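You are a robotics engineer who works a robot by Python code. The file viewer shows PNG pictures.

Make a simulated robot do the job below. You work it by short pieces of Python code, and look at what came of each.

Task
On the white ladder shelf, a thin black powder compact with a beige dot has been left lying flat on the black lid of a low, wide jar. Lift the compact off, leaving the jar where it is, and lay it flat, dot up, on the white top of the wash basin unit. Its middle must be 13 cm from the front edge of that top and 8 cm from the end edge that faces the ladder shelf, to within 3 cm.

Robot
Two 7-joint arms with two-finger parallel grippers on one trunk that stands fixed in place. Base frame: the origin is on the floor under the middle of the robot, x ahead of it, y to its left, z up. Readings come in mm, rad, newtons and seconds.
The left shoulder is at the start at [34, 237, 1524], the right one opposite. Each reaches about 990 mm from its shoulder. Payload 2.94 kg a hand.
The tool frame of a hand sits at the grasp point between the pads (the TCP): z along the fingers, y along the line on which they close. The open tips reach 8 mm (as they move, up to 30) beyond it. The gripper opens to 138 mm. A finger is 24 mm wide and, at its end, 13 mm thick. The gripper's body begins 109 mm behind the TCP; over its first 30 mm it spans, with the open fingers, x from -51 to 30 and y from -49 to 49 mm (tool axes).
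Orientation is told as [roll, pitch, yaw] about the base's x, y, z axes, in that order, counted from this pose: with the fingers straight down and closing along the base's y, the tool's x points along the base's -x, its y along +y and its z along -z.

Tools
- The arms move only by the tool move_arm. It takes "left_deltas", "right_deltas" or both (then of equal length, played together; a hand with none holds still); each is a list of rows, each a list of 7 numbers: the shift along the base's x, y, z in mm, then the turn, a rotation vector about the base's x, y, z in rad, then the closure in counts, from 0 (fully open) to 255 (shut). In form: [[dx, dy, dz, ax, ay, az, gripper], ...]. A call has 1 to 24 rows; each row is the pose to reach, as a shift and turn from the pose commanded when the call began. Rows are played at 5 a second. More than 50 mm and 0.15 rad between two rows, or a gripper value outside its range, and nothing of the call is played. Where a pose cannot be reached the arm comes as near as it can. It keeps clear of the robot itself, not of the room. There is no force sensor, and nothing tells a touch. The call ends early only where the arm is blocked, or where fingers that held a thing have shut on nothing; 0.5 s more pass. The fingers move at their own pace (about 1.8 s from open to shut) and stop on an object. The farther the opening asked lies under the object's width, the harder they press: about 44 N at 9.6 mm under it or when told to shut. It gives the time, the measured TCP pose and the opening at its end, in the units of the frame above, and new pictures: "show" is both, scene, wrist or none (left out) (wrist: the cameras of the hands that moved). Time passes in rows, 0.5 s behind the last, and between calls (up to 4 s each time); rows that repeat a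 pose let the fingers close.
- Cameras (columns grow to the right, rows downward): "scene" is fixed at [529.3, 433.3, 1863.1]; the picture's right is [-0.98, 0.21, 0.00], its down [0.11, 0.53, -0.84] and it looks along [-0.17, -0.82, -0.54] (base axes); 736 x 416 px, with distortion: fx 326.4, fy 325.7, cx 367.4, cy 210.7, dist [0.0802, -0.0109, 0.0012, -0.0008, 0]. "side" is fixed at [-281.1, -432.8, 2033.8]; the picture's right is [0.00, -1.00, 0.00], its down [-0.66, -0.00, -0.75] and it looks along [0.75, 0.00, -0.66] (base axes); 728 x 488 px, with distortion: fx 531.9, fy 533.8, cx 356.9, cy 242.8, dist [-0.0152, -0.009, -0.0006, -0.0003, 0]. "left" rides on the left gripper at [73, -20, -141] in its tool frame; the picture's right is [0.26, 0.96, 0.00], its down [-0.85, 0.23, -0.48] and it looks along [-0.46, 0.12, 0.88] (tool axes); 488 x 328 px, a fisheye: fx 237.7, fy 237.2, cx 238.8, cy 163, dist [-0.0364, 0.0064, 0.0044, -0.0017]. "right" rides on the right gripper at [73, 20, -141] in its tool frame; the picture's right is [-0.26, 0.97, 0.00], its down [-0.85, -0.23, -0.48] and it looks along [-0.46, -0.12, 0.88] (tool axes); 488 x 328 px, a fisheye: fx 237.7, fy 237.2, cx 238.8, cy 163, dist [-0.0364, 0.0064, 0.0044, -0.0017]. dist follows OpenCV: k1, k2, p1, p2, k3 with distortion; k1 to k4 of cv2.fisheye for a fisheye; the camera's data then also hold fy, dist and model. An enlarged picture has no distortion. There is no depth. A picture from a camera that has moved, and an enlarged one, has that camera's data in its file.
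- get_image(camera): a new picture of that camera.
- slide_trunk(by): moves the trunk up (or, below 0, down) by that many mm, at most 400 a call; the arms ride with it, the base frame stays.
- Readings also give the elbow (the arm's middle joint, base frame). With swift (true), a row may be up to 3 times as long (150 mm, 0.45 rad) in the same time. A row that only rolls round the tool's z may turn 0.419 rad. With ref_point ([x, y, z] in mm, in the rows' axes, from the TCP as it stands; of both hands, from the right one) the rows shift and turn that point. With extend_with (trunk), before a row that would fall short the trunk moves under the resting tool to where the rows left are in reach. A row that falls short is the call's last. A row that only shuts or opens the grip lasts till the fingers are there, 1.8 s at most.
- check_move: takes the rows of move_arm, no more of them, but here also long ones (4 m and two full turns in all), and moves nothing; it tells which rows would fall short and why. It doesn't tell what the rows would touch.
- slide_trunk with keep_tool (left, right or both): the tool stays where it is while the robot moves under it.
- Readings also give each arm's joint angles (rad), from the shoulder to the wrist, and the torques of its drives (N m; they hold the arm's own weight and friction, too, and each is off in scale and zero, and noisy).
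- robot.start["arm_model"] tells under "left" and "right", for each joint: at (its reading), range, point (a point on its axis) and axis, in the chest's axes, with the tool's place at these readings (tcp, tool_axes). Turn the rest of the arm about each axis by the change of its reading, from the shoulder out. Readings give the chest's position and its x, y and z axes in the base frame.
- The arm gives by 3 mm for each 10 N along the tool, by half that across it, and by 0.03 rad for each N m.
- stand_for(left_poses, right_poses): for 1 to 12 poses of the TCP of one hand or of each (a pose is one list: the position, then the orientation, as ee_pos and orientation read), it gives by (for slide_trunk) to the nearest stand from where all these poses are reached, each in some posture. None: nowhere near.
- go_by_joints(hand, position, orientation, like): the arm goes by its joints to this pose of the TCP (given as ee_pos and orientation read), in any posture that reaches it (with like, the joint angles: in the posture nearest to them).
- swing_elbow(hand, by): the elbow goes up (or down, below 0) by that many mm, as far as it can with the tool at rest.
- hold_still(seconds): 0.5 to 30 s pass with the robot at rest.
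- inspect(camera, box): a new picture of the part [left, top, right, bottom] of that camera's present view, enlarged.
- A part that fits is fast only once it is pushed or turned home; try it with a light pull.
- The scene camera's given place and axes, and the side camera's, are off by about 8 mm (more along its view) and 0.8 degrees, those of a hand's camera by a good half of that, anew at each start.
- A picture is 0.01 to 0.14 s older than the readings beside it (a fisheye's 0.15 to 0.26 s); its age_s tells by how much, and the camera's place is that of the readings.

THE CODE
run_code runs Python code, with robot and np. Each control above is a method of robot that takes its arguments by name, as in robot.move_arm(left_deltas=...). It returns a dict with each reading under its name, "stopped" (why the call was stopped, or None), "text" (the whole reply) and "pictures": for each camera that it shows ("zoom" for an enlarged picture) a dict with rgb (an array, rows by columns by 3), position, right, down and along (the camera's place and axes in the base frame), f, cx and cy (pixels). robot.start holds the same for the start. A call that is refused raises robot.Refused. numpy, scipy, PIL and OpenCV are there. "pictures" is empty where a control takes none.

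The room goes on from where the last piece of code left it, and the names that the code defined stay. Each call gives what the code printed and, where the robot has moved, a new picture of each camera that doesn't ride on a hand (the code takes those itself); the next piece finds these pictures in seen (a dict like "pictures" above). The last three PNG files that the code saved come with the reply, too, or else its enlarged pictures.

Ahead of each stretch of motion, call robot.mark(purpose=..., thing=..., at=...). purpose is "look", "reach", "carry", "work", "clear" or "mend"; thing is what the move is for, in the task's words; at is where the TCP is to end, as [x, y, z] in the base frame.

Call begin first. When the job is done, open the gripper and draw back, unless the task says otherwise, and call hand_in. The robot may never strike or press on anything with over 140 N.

Request:
begin()

```text
The code runs in /workdir/runs/start0.
clock: 0.0
left_ee_pos: [508.3, -75.1, 1713.1]
left_orientation: [-0.001, 0.002, 0.001]
left_grip_width: 137.8
left_joint angles: [2.503, 0.335, -1.614, 0.682, 2.477, -1.998, 0.99]
left_joint torques: [16.33, 8.99, 2.95, -7.02, -0.88, 0.25, 0.29]
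left_elbow: [262.9, 130.1, 1805.8]
right_ee_pos: [135.5, -544.0, 1738.7]
right_orientation: [-0.002, 0.001, 0.001]
right_grip_width: 138.1
right_joint angles: [2.698, 0.44, 1.229, 1.595, 0.354, 1.854, 1.176]
right_joint torques: [7.49, -5.41, -4.47, -8.69, 1.12, -0.01, -0.01]
right_elbow: [177.9, -214.6, 1870.5]
trunk travel left (down, up): [-657.0, 77.0]
chest position: [9.8, -0.2, 1487.6]
chest axes: [[1.0, 0.0, -0.0071], [0.0, 1.0, -0.0003], [0.0071, 0.0003, 1.0]]
at 0 s; pictures: scene, side
```

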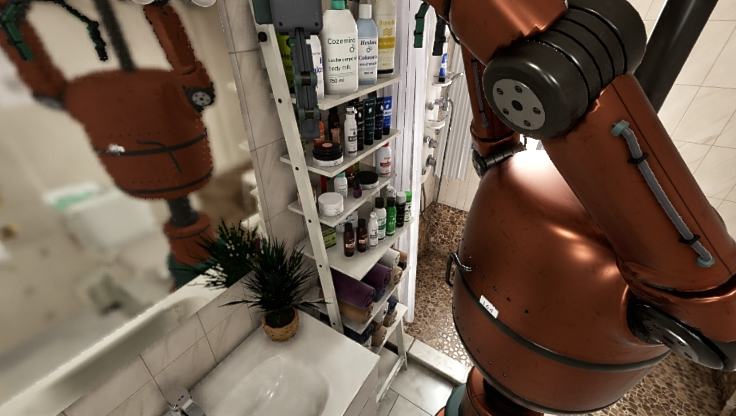

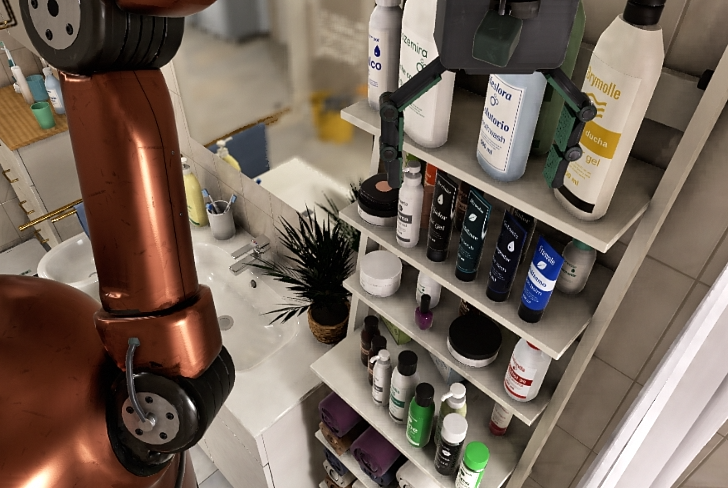

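```python
import json
print(robot.start.keys())
print(robot.start['arm_model'])
for k,v in robot.start['pictures'].items():
    print(k,{a:b for a,b in v.items() if a!='rgb'})
z1=robot.inspect(camera='scene',box=[290,115,380,185])
z2=robot.inspect(camera='side',box=[330,150,440,240])
for z in (z1,z2):
    print(z['text']); print({a:b for a,b in z['pictures']['zoom'].items() if a!='rgb'}, z['pictures']['zoom']['rgb'].shape)
```

```text
dict_keys(['stopped', 'text', 'clock', 'left_ee_pos', 'left_orientation', 'left_grip_width', 'left_joint angles', 'left_joint torques', 'left_elbow', 'right_ee_pos', 'right_orientation', 'right_grip_width', 'right_joint angles', 'right_joint torques', 'right_elbow', 'trunk travel left (down, up)', 'chest position', 'chest axes', 'pictures', 'arm_model'])
{'left': {'at': [2.5028, 0.33545, -1.61443, 0.6833, 2.47592, -1.99875, 0.98943], 'range': [[-1.15192, 2.96706], [-0.40143, 2.56563], [-2.56563, 2.56563], [0.03491, 2.51327], [-2.86234, 2.86234], [-2.00713, 2.00713], [-3.00197, 3.00197]], 'point': [[11.5, 174.4, -0.6], [24.4, 236.7, 37.1], [90.8, 213.9, 124.7], [247.6, 130.3, 319.9], [312.8, 65.6, 389.2], [483.9, -77.1, 488.6], [484.5, -77.1, 433.6]], 'axis': [[0.0017, -0.9552, -0.2958], [-0.806, -0.1764, 0.565], [-0.5915, 0.2034, -0.7803], [0.8043, 0.2183, -0.5527], [-0.4952, 0.7603, -0.4203], [-0.8354, -0.5495, -0.0097], [-0.0114, -0.0004, 0.9999]], 'slides': [False, False, False, False, False, False, False], 'tcp': [486.8, -77.0, 231.6], 'tool_axes': [[-0.9999, -0.0005, -0.0114], [-0.0005, 1.0, 0.0004], [0.0114, 0.0004, -0.9999]]}, 'right': {'at': [2.6981, 0.44017, 1.22784, 1.59575, 0.355, 1.85354, 1.17618], 'range': [[-1.15192, 2.96706], [-0.40143, 2.56563], [-2.56563, 2.56563], [0.03491, 2.51327], [-2.86234, 2.86234], [-2.00713, 2.00713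], [-3.00197, 3.00197]], 'point': [[11.5, -175.4, -0.8], [20.7, -237.1, 39.0], [67.9, -222.4, 139.9], [166.4, -216.2, 384.7], [138.3, -310.8, 443.8], [111.3, -544.3, 509.2], [111.9, -544.4, 454.2]], 'axis': [[-0.0017, -0.9554, 0.2952], [0.9056, -0.1267, -0.4049], [0.4198, 0.1305, 0.8982], [0.8324, -0.4499, -0.3237], [-0.3722, -0.8865, 0.2751], [0.9232, -0.3842, 0.0112], [0.0118, -0.0006, -0.9999]], 'slides': [False, False, False, False, False, False, False], 'tcp': [114.3, -544.5, 252.2], 'tool_axes': [[-0.9999, -0.0003, -0.0118], [-0.0003, 1.0, -0.0006], [0.0118, -0.0006, -0.9999]]}}
scene {'position': array([ 529.3,  433.3, 1863.1]), 'right': array([-0.9784,  0.2069,  0.    ]), 'down': array([ 0.1125,  0.5319, -0.8393]), 'along': array([-0.1737, -0.8211, -0.5437]), 'f': 326.4, 'cx': 367.4, 'cy': 210.7, 'fy': 325.7, 'dist': array([ 0.0802, -0.0109,  0.0012, -0.0008,  0.    ]), 'model': 'radial', 'age_s': 0.097}
right {'position': array([  62. , -523.7, 1879.8]), 'right': array([ 0.2619,  0.9652, -0.0021]), 'down': array([ 0.8495, -0.2294,  0.4751]), 'along': array([ 0.4581, -0.1262, -0.88  ]), 'f': 237.7, 'cx': 238.8, 'cy': 163.0, 'fy': 237.2, 'dist': array([-0.0364,  0.0064,  0.0044, -0.0017]), 'model': 'fisheye', 'age_s': 0.209}
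left {'position': array([ 434.3,  -96.3, 1854.3]), 'right': array([-0.2606,  0.9654,  0.001 ]), 'down': array([0.8499, 0.2289, 0.4747]), 'along': array([ 0.458 ,  0.1245, -0.8801]), 'f': 237.7, 'cx': 238.8, 'cy': 163.0, 'fy': 237.2, 'dist': array([-0.0364,  0.0064,  0.0044, -0.0017]), 'model': 'fisheye', 'age_s': 0.244}
side {'position': array([-281.1, -432.8, 2033.8]), 'right': array([ 0.0037, -1.    ,  0.    ]), 'down': array([-0.6636, -0.0024, -0.7481]), 'along': array([ 0.7481,  0.0027, -0.6636]), 'f': 531.9, 'cx': 356.9, 'cy': 242.8, 'fy': 533.8, 'dist': array([-0.0152, -0.009 , -0.0006, -0.0003,  0.    ]), 'model': 'radial', 'age_s': 0.101}
5.96 times; it has an f, cx and cy of its own
{'position': array([ 529.3,  433.3, 1863.1]), 'right': array([-0.9784,  0.2069,  0.    ]), 'down': array([ 0.1125,  0.5319, -0.8393]), 'along': array([-0.1737, -0.8211, -0.5437]), 'f': 1946.8, 'cx': 559.8, 'cy': 568.8, 'age_s': 0.097} (416, 736, 3)
5.41 times; it has an f, cx and cy of its own
{'position': array([-281.1, -432.8, 2033.8]), 'right': array([ 0.0037, -1.    ,  0.    ]), 'down': array([-0.6636, -0.0024, -0.7481]), 'along': array([ 0.7481,  0.0027, -0.6636]), 'f': 2875.6, 'cx': 211.7, 'cy': 500.1, 'age_s': 0.101} (485, 728, 3)
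at 0 s; pictures: 002_zoom.png, 003_zoom.png
```

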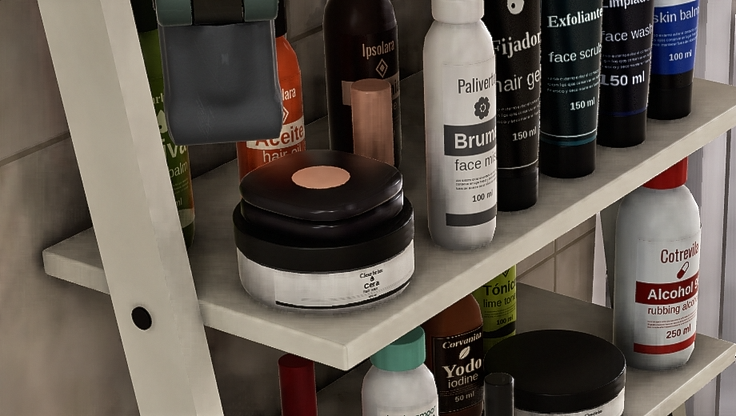

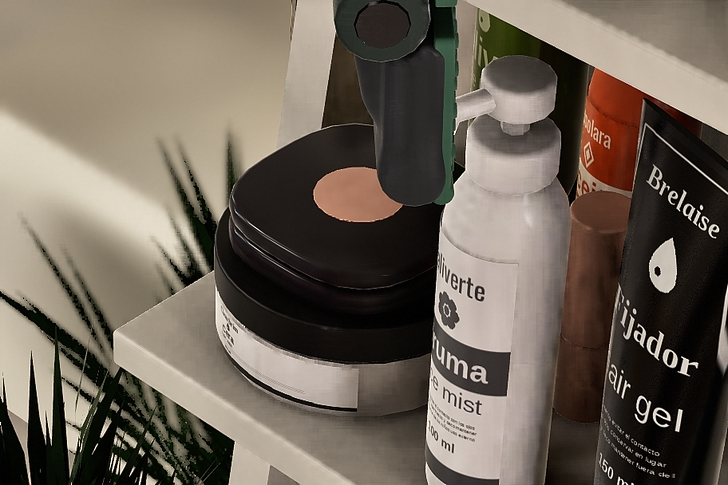

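```python
from PIL import Image
import cv2
P=robot.start['pictures']
def save(p,name,s=2):
    im=Image.fromarray(p['rgb']); im=im.resize((im.width*s,im.height*s),Image.LANCZOS); im.save(name)
save(P['left'],'l.png');save(P['right'],'r.png');save(P['scene'],'s.png')
```

```text
at 0 s; pictures: l.png, r.png, s.png
```

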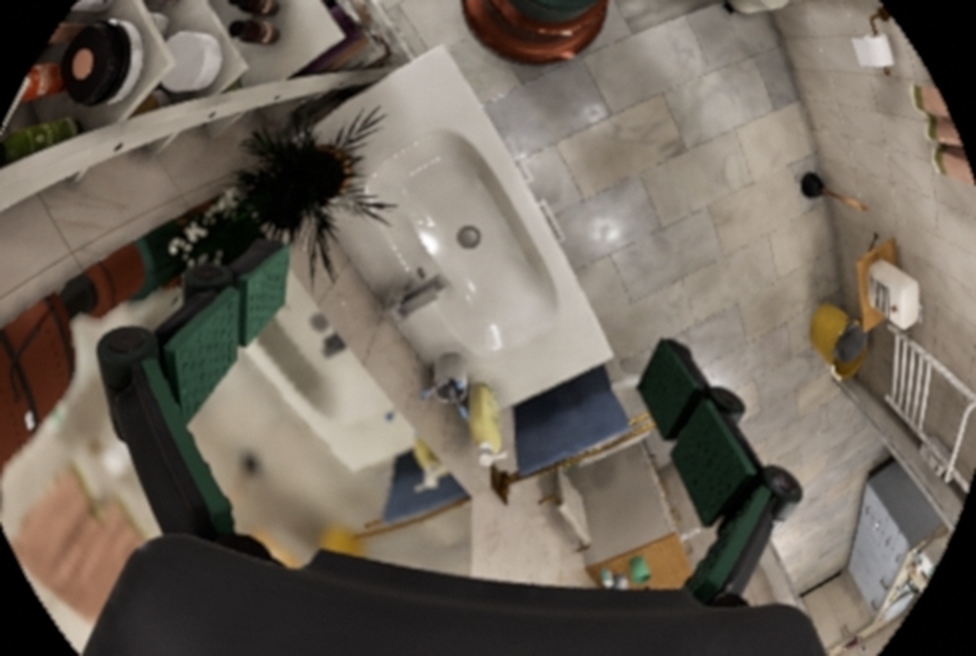

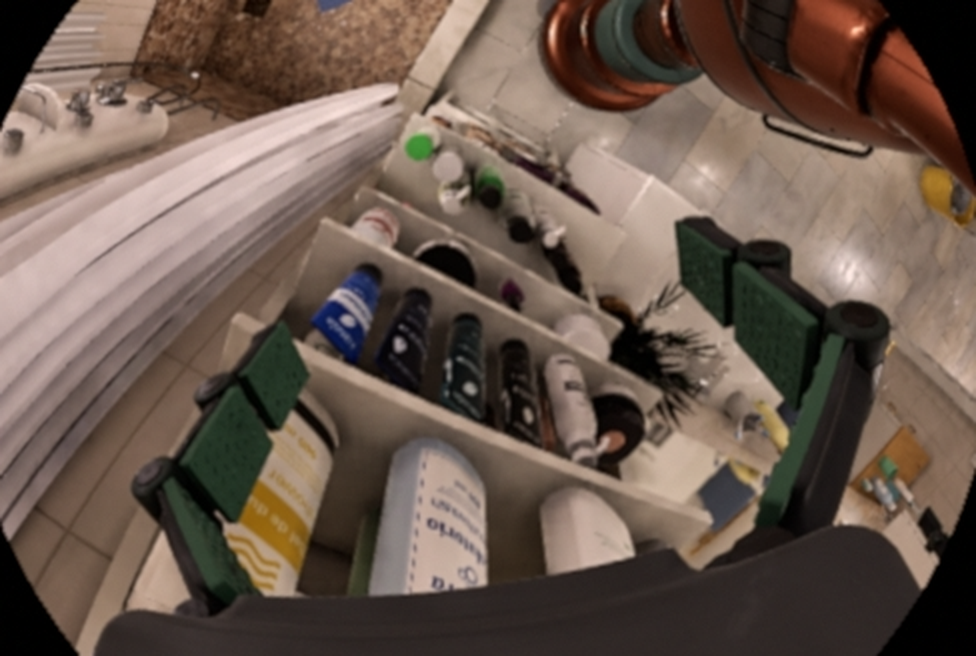

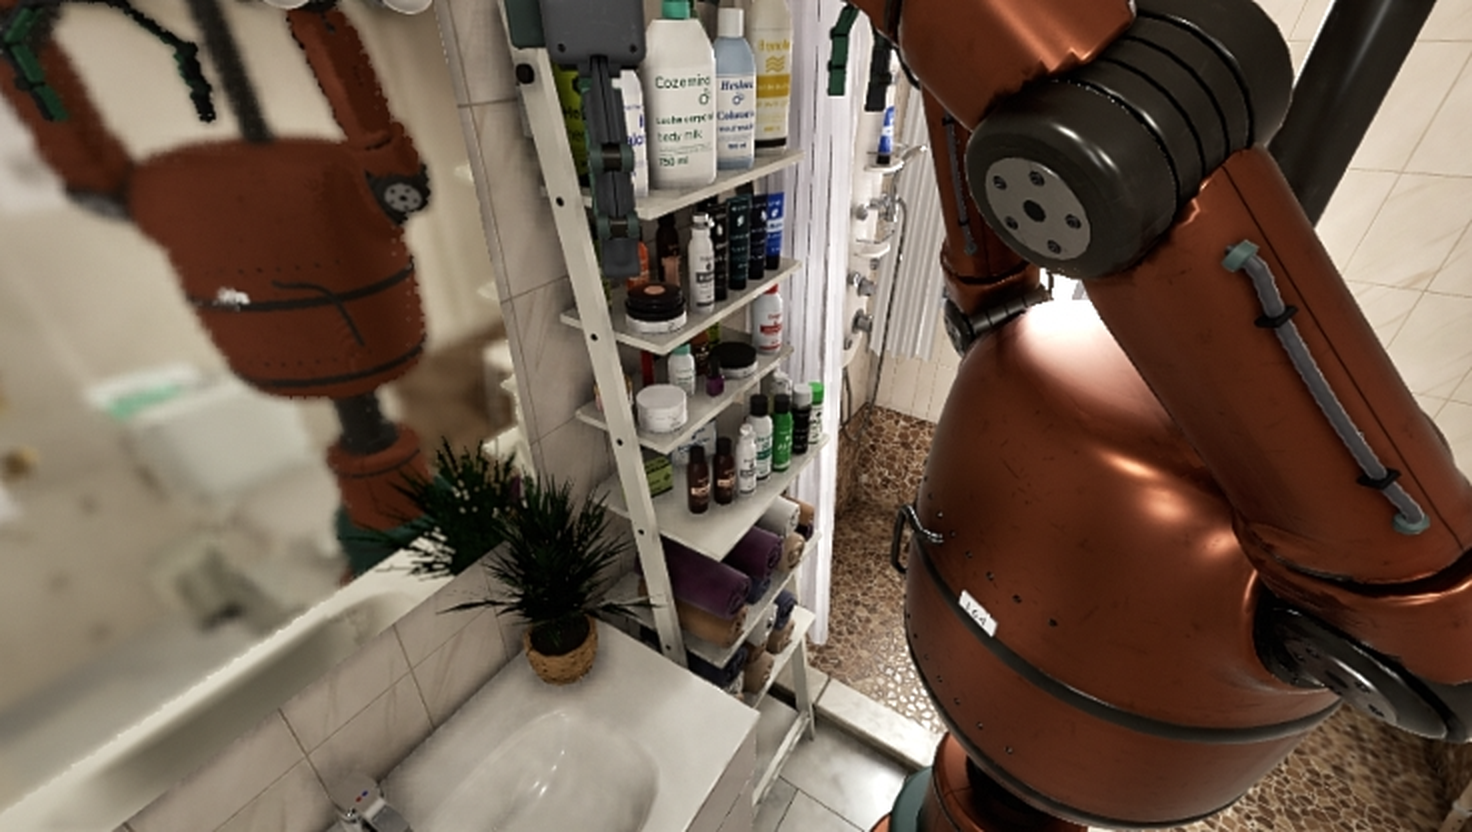

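```python
def ray(p,u,v):
    f=p['f'];fy=p.get('fy',f)
    K=np.array([[f,0,p['cx']],[0,fy,p['cy']],[0,0,1.]])
    pt=np.array([[[u,v]]],float)
    if 'dist' in p and p.get('model')=='fisheye':
        x,y=cv2.fisheye.undistortPoints(pt,K,np.array(p['dist']))[0,0]
    elif 'dist' in p:
        x,y=cv2.undistortPoints(pt,K,np.array(p['dist']))[0,0]
    else:
        x,y=(u-p['cx'])/f,(v-p['cy'])/fy
    d=x*np.array(p['right'])+y*np.array(p['down'])+np.array(p['along'])
    return np.array(p['position'],float),d/np.linalg.norm(d)
def proj(p,X):
    X=np.atleast_2d(np.array(X,float))-p['position']
    c=np.stack([X@p['right'],X@p['down'],X@p['along']],1)
    f=p['f'];fy=p.get('fy',f)
    K=np.array([[f,0,p['cx']],[0,fy,p['cy']],[0,0,1.]])
    if 'dist' in p and p.get('model')=='fisheye':
        return cv2.fisheye.projectPoints(c[None],np.zeros(3),np.zeros(3),K,np.array(p['dist']))[0].reshape(-1,2)
    return cv2.projectPoints(c,np.zeros(3),np.zeros(3),K,np.array(p.get('dist',np.zeros(5))))[0].reshape(-1,2)
def tri(obs):
    A=np.zeros((3,3));b=np.zeros(3);rs=[]
    for p,u,v in obs:
        o,d=ray(p,u,v);M=np.eye(3)-np.outer(d,d);A+=M;b+=M@o;rs.append((o,M))
    X=np.linalg.solve(A,b)
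    return X.round(1),[round(float(np.linalg.norm(M@(X-o))),1) for o,M in rs]
def onz(p,u,v,z):
    o,d=ray(p,u,v);return (o+d*(z-o[2])/d[2]).round(1)
def zoom(cam,box):
    return robot.inspect(camera=cam,box=box)['pictures']['zoom']
Zs=z1['pictures']['zoom'];Zd=z2['pictures']['zoom']
Zl=zoom('left',[5,0,105,70])
Zr=zoom('right',[265,175,355,245])
Zlb=zoom('left',[140,5,290,115])
print(tri([(Zs,321,177),(Zd,359,194)]))
```

```text
(array([ 457. , -476. , 1506.5]), [0.9, 0.9])
at 0 s; pictures: 004_zoom.png, 005_zoom.png, 006_zoom.png
```

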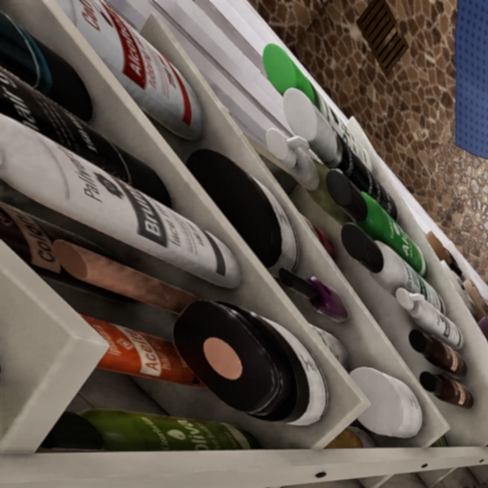

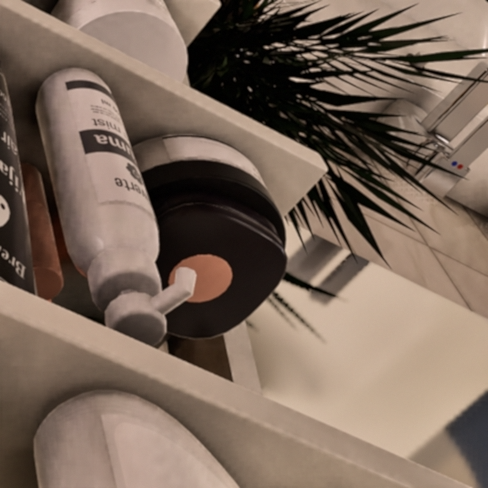

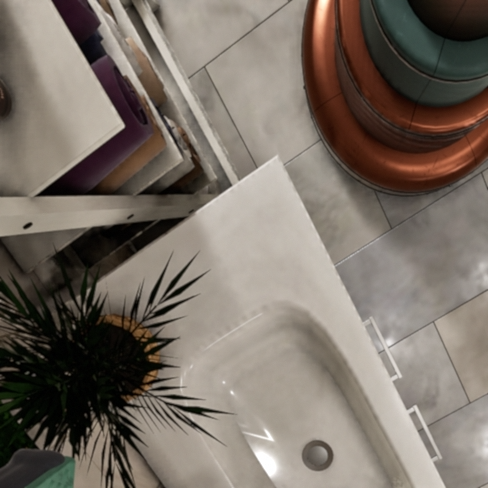

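```python
for Z in (Zl,Zr,Zlb): print({a:b for a,b in Z.items() if a!='rgb'})
print('dot',tri([(Zs,321,177),(Zd,359,194),(Zl,223,358),(Zr,200,278)]))
print('shelf corner',tri([(Zs,346,346),(Zd,114,332),(Zl,369,402),(Zr,320,153)]))
Zsb=zoom('scene',[240,290,400,416])
Zdb=zoom('side',[200,330,360,470])
Zrb=zoom('right',[260,50,370,140])
```

```text
{'position': array([ 434.3,  -96.3, 1854.3]), 'right': array([-0.2606,  0.9654,  0.001 ]), 'down': array([0.8499, 0.2289, 0.4747]), 'along': array([ 0.458 ,  0.1245, -0.8801]), 'f': 292.9, 'cx': 628.0, 'cy': 628.0, 'age_s': 0.244}
{'position': array([  62. , -523.7, 1879.8]), 'right': array([ 0.2619,  0.9652, -0.0021]), 'down': array([ 0.8495, -0.2294,  0.4751]), 'along': array([ 0.4581, -0.1262, -0.88  ]), 'f': 1071.5, 'cx': -118.7, 'cy': 2.3, 'age_s': 0.209}
{'position': array([ 434.3,  -96.3, 1854.3]), 'right': array([-0.2606,  0.9654,  0.001 ]), 'down': array([0.8499, 0.2289, 0.4747]), 'along': array([ 0.458 ,  0.1245, -0.8801]), 'f': 601.3, 'cx': 328.3, 'cy': 569.1, 'age_s': 0.244}
dot (array([ 448.7, -474.5, 1504.5]), [8.0, 7.4, 5.2, 9.7])
shelf corner (array([ 447.6, -396.6, 1446.7]), [10.3, 10.4, 4.3, 16.4])
at 0 s; pictures: 007_zoom.png, 008_zoom.png, 009_zoom.png
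```

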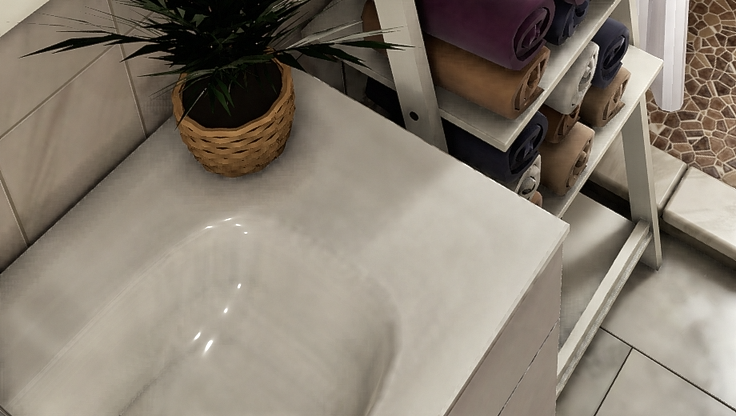

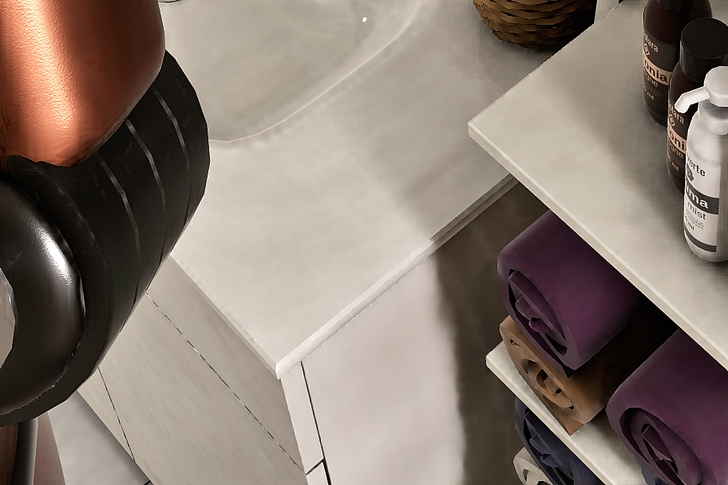

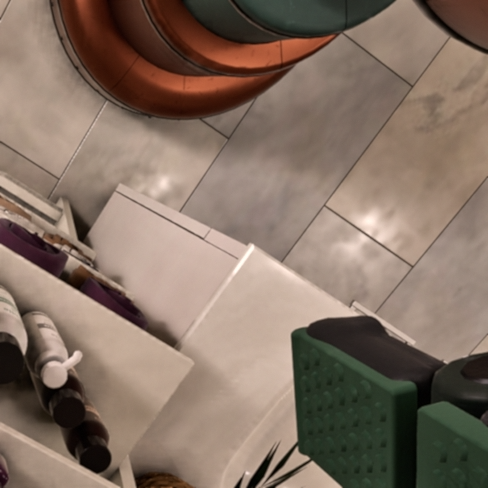

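```python
print('basin corner',tri([(Zsb,569,225),(Zdb,277,365),(Zlb,278,155),(Zrb,251,245)]))
Zs2=zoom('scene',[270,60,430,190])
Zs3=zoom('scene',[280,160,430,290])
Zd2=zoom('side',[330,80,660,300])
```

```text
basin corner (array([ 343.8, -192.5,  865.3]), [11.3, 7.9, 4.9, 20.9])
at 0 s; pictures: 010_zoom.png, 011_zoom.png, 012_zoom.png
```

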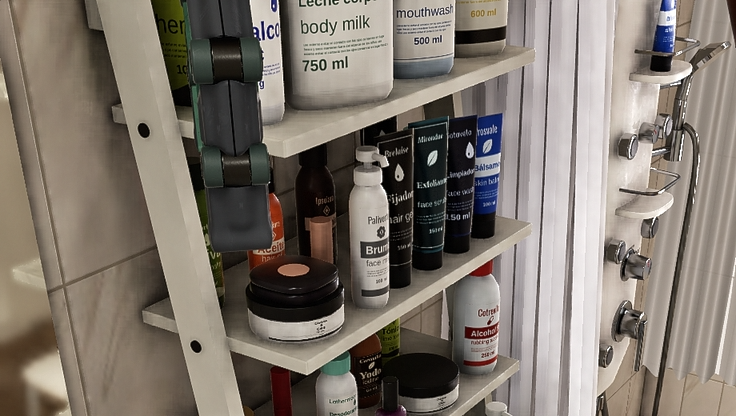

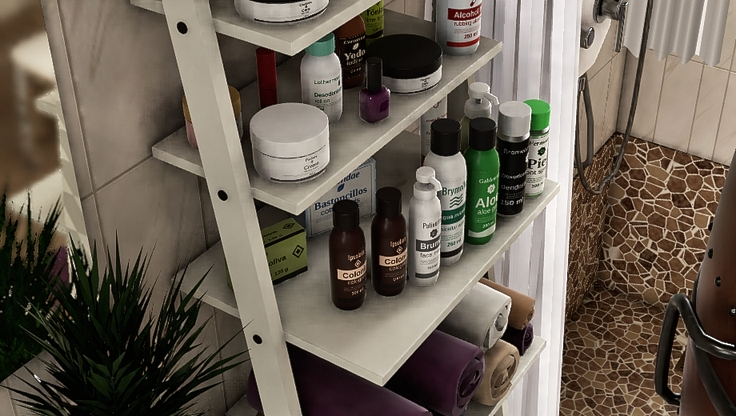

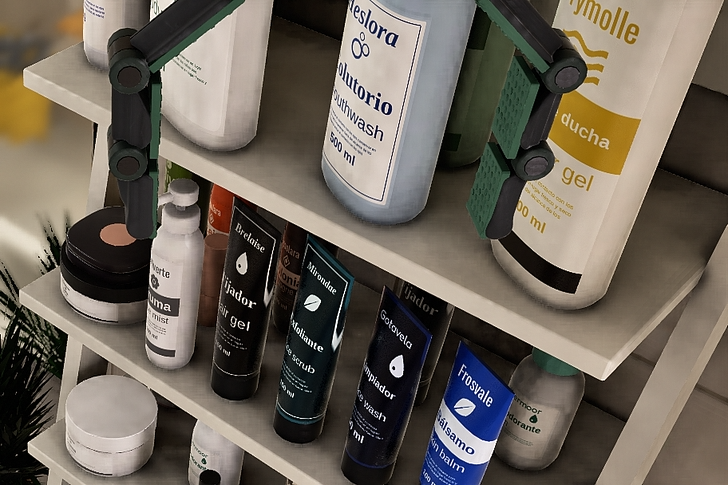

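```python
Zd3=zoom('side',[300,270,620,488])
Zr2=zoom('right',[140,45,270,175])
Zl2=zoom('left',[190,90,320,230])
```

```text
at 0 s; pictures: 013_zoom.png, 014_zoom.png, 015_zoom.png
```

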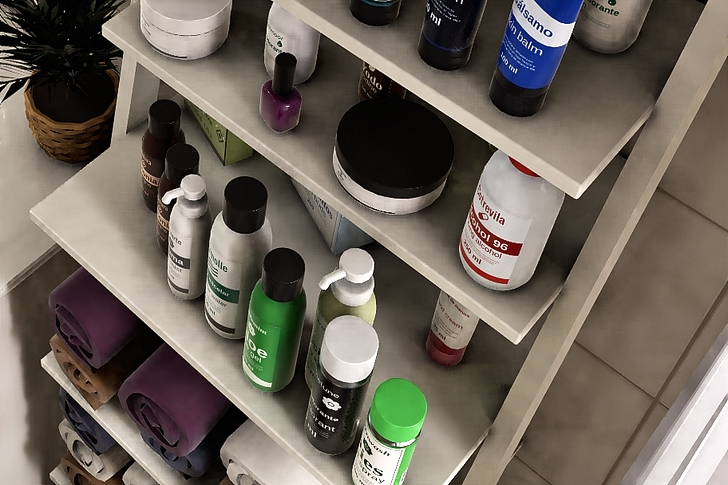

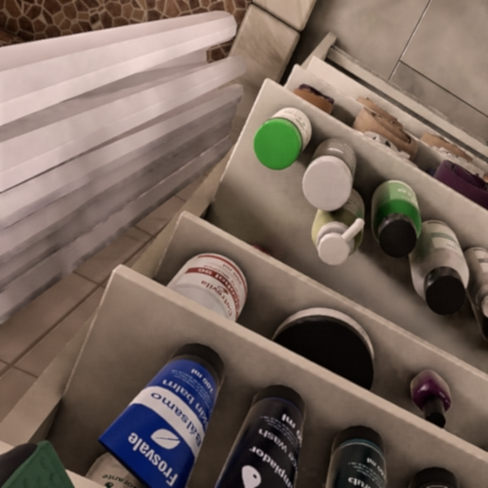

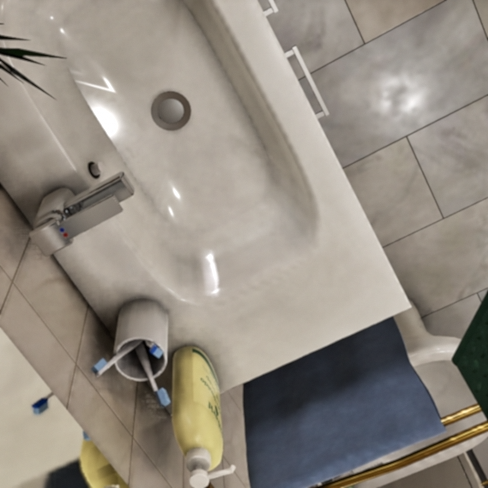

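```python
from scipy.optimize import least_squares
from scipy.spatial.transform import Rotation as Rot
for Z in (Zs,Zsb,Zs2,Zs3,P['scene']): Z['cam']='scene'
for Z in (Zd,Zdb,Zd2,Zd3,P['side']): Z['cam']='side'
for Z in (Zl,Zlb,Zl2,P['left']): Z['cam']='left'
for Z in (Zr,Zrb,Zr2,P['right']): Z['cam']='right'
OBS={
'dot':[(Zs,321,177),(Zd,359,194),(Zl,223,358),(Zr,200,278)],
'A_fl':[(Zs,346,346),(Zd,114,332),(Zl,368,402),(Zr,320,153)],
'basin':[(Zsb,569,225),(Zdb,277,365),(Zlb,278,155),(Zrb,252,245)],
'C_fl':[(Zdb,469,124),(Zlb,123,126),(Zrb,193,362),(Zs3,383,375)],
'T_fl':[(Zl,109,344),(Zd2,24,69),(Zs2,283,141)],
'T_fr':[(Zd2,609,356),(Zs2,535,48)],
'A_fr':[(Zd3,580,183),(Zs2,531,223),(Zr2,114,269)],
'B_fr':[(Zd3,521,335),(Zs3,502,42),(Zr2,181,213),(Zl,151,14)],
'B_fl':[(Zd3,103,27),(Zs3,297,204),(Zl,447,426),(Zr,218,0)],
'C_fr':[(Zs3,559,183),(Zr2,266,79)],
'green':[(Zd3,400,402),(Zs3,537,104),(Zr2,275,146),(Zl,275,66)],
'drain':[(Zl2,171,110),(P['side'],226,322)],
}
CAMS=['scene','side','left','right']
def corr(p,x):
    # x: 3 shift (cam axes), 3 rot (cam axes)
    B=np.stack([p['right'],p['down'],p['along']],1)
    q=dict(p);q['position']=p['position']+B@x[:3]
    B2=B@Rot.from_rotvec(x[3:]).as_matrix()
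    q['right'],q['down'],q['along']=B2.T
    return q
def bundle(OBS,extra=None,verbose=True):
    names=list(OBS)
    x0=np.concatenate([np.zeros(24)]+[tri(OBS[n])[0] for n in names])
    def res(x,v=False):
        r=[]
        C={c:x[6*i:6*i+6] for i,c in enumerate(CAMS)}
        for c in CAMS:
            s=1 if c in('scene','side') else .55
            r+=list(C[c][:3]/(np.array([4.5,4.5,8])*s))+list(C[c][3:]/(np.radians(.5)*s))
        X={n:x[24+3*i:27+3*i] for i,n in enumerate(names)}
        for n in names:
            es=[]
            for p,u,w in OBS[n]:
                e=proj(corr(p,C[p['cam']]),X[n])[0]-[u,w]
                r+=list(e/1.5);es.append(e.round(1).tolist())
            if v: print(n,X[n].round(1),es)
        if extra: r+=extra(X,C)
        if v: return C,X
        return np.array(r)
    s=least_squares(res,x0,loss='soft_l1',f_scale=2,x_scale='jac')
    return res(s.x,True)
def extra(X,C):
    r=[]
    for s in 'TABC': r.append((X[s+'_fl'][2]-X[s+'_fr'][2])/1.)
    return r
C,X=bundle(OBS,extra)
for c in CAMS: print(c,C[c][:3].round(1),np.degrees(C[c][3:]).round(2))
```

```text
dot [ 439.7 -473.8 1505.1] [[0.7, -3.6], [0.2, -2.0], [6.5, 1.7], [-1.4, -5.9]]
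A_fl [ 440.4 -397.  1448.3] [[0.5, 0.4], [1.1, 1.8], [-0.2, -0.8], [3.1, 8.8]]
basin [ 338.9 -190.7  865.4] [[-0.7, -0.2], [-0.8, 0.8], [-0.9, -0.4], [0.3, 0.9]]
C_fl [ 375.6 -330.9 1090.4] [[-0.1, -1.2], [-0.7, -2.9], [-0.2, 0.2], [-0.3, 3.2]]
T_fl [ 448.5 -400.3 1636.6] [[-3.7, 1.3], [-4.7, 1.3], [-0.3, 1.8]]
T_fr [ 148.5 -705.6 1637.7] [[-0.2, 1.1], [-1.5, 0.4]]
A_fr [ 141.6 -698.3 1448.6] [[0.7, 1.0], [0.2, -0.1], [0.9, 0.7]]
B_fr [ 145.7 -702.2 1270.8] [[-0.5, -0.0], [-0.7, -0.8], [-0.4, 0.1], [0.4, -0.4]]
B_fl [ 444.5 -401.3 1271.1] [[0.1, -1.1], [0.7, 0.5], [1.4, 0.2], [-0.8, -0.1]]
C_fr [  77.1 -631.2 1090.5] [[0.8, 0.4], [-0.2, 0.5]]
green [ 121.8 -622.1 1222.2] [[0.8, -1.4], [-0.3, -0.5], [-0.4, -1.7], [1.5, 0.1]]
drain [764.9 -23.5 764.6] [[-0.3, 0.1], [-0.5, 0.2]]
scene [ 6.4  0.9 -3.2] [-0.1   0.61  0.16]
side [ 1.9 15.9  0.8] [ 0.2  -0.22 -0.27]
left [-1.4  1.5 -6.4] [0.36 0.23 0.11]
right [1.7 1.6 3.7] [-0.52  0.08  0.36]
at 0 s; pictures: none, as the robot has not moved
```

```python
R0=np.diag([-1.,1,-1])
def Rtool(rpy): return Rot.from_euler('xyz',rpy).as_matrix()@R0
def rpy_of(R): return Rot.from_matrix(R@R0.T).as_euler('xyz')
S=robot.start
def toolpt(st,h,pt): return np.array(st[h+'_ee_pos'])+Rtool(st[h+'_orientation'])@np.array(pt,float)
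def draw(p,pts,name,s=2,lines=None,crop=None):
    im=cv2.resize(p['rgb'],None,fx=s,fy=s,interpolation=cv2.INTER_CUBIC).copy()
    g=(np.clip((im/255.)**.6,0,1)*255).astype(np.uint8)
    im=g
    if len(pts):
      for u,v in proj(p,pts):
        cv2.drawMarker(im,(int(round((u+.5)*s-.5)),int(round((v+.5)*s-.5))),(255,0,0),cv2.MARKER_CROSS,10,1)
    for L in (lines or []):
        q=((proj(p,L)+.5)*s-.5).round().astype(np.int32)
        cv2.polylines(im,[q],False,(0,255,255),1,cv2.LINE_AA)
    if crop: im=im[crop[1]*s:crop[3]*s,crop[0]*s:crop[2]*s]
    Image.fromarray(im).save(name)
tips=[(a,b,8) for a in(-12,12) for b in (-69,69)]
draw(Zd2,[toolpt(S,'right',t) for t in tips],'a.png')
draw(Zs2,[toolpt(S,'left',t) for t in tips],'b.png')
Zs4=zoom('scene',[395,0,465,65]);Zs4['cam']='scene'
draw(Zs4,[toolpt(S,'right',t) for t in tips],'c.png')
print(proj(Zd2,[toolpt(S,'right',t) for t in tips]),proj(Zs2,[toolpt(S,'left',t) for t in tips]),proj(Zs4,[toolpt(S,'right',t) for t in tips]))
```

```text
[[464.9945702  230.33806517]
 [156.63562743 230.37560657]
 [479.34492492 262.56821325]
 [159.97251744 262.57815389]] [[214.51218993 151.8258923 ]
 [229.55185231 241.84449158]
 [259.99727946 149.10815798]
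 [286.27908185 237.61869181]] [[301.24957308 305.08472604]
 [416.1754321  350.08803053]
 [351.04306295 303.58356781]
 [471.77006557 348.18417865]]
at 0 s; pictures: a.png, b.png, c.png
```

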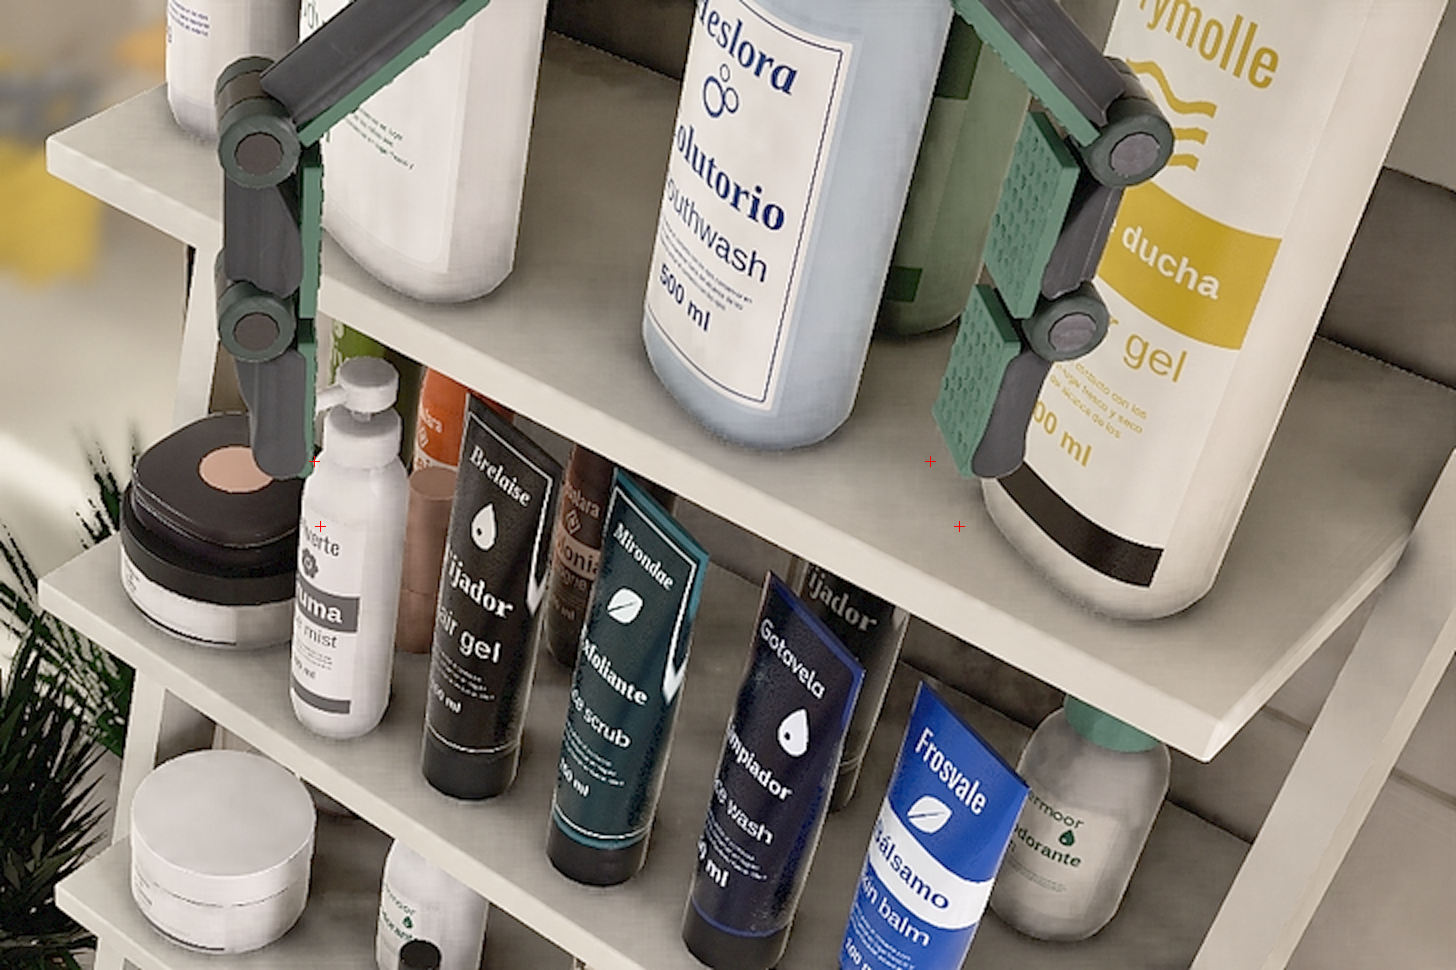

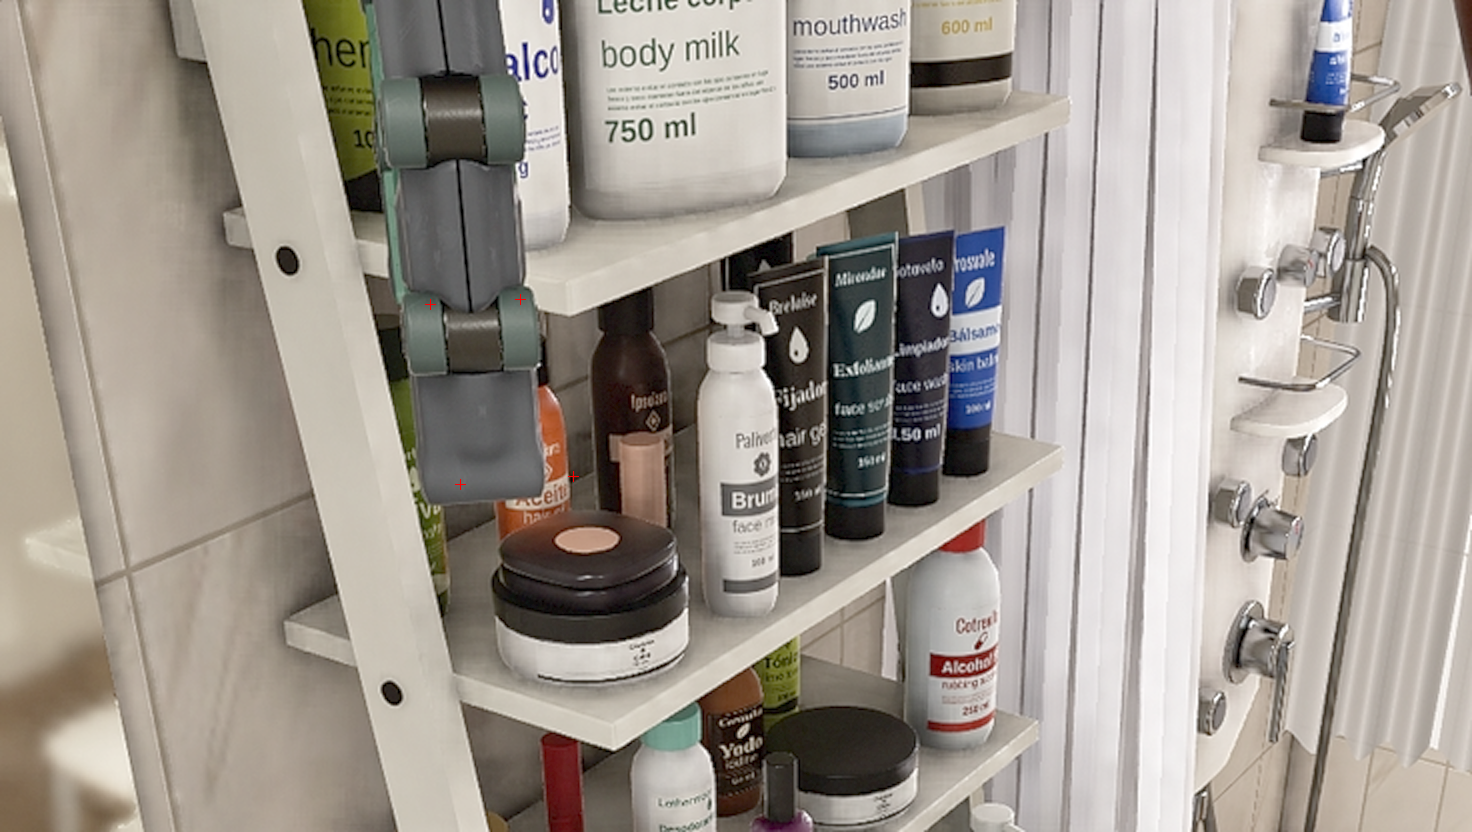

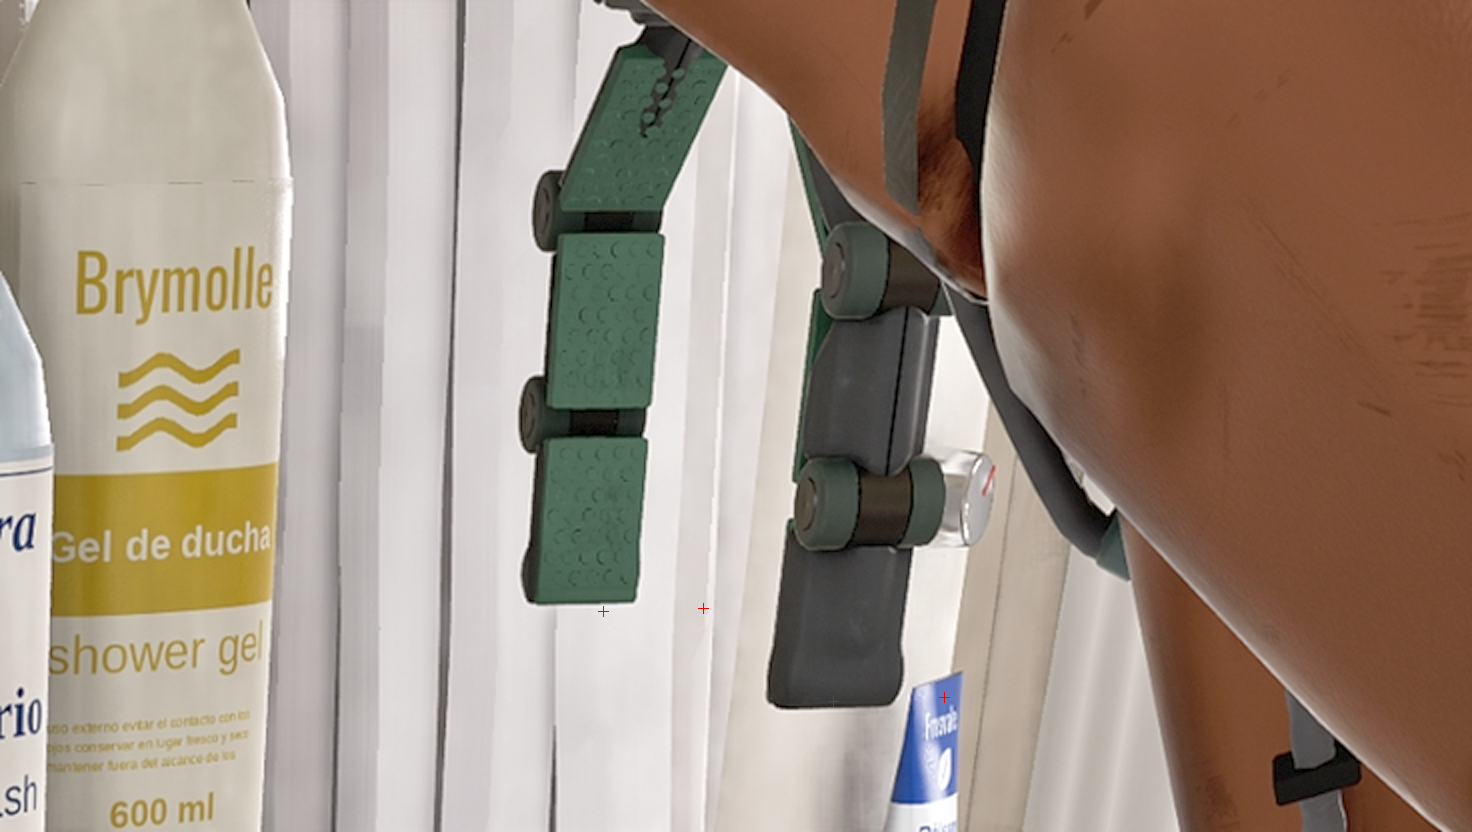

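```python
Zl3=zoom('left',[100,100,170,180]);Zl3['cam']='left'
Zl4=zoom('left',[300,155,370,225]);Zl4['cam']='left'
Zr3=zoom('right',[100,150,170,220]);Zr3['cam']='right'
Zr4=zoom('right',[320,95,390,165]);Zr4['cam']='right'
ims=[]
for Z,h in((Zl3,'left'),(Zl4,'left'),(Zr3,'right'),(Zr4,'right')):
    draw(Z,[toolpt(S,h,t) for t in tips],'t.png',s=2);ims.append(np.array(Image.open('t.png')))
    print(proj(Z,[toolpt(S,h,t) for t in tips]).round(1).tolist())
Image.fromarray(np.hstack(ims[:2])).save('a.png');Image.fromarray(np.hstack(ims[2:])).save('b.png')
import os;os.remove('t.png')
```

```text
[[340.7, 322.4], [1288.8, 540.5], [353.7, 154.9], [1361.7, 404.0]]
[[-876.8, 5.2], [116.4, 233.6], [-863.2, -170.3], [192.8, 90.6]]
[[424.6, 260.5], [1394.2, 33.4], [349.9, 120.8], [1380.8, -138.4]]
[[-811.8, 582.1], [76.6, 374.0], [-880.2, 454.1], [64.3, 216.7]]
at 0 s; pictures: a.png, b.png
```

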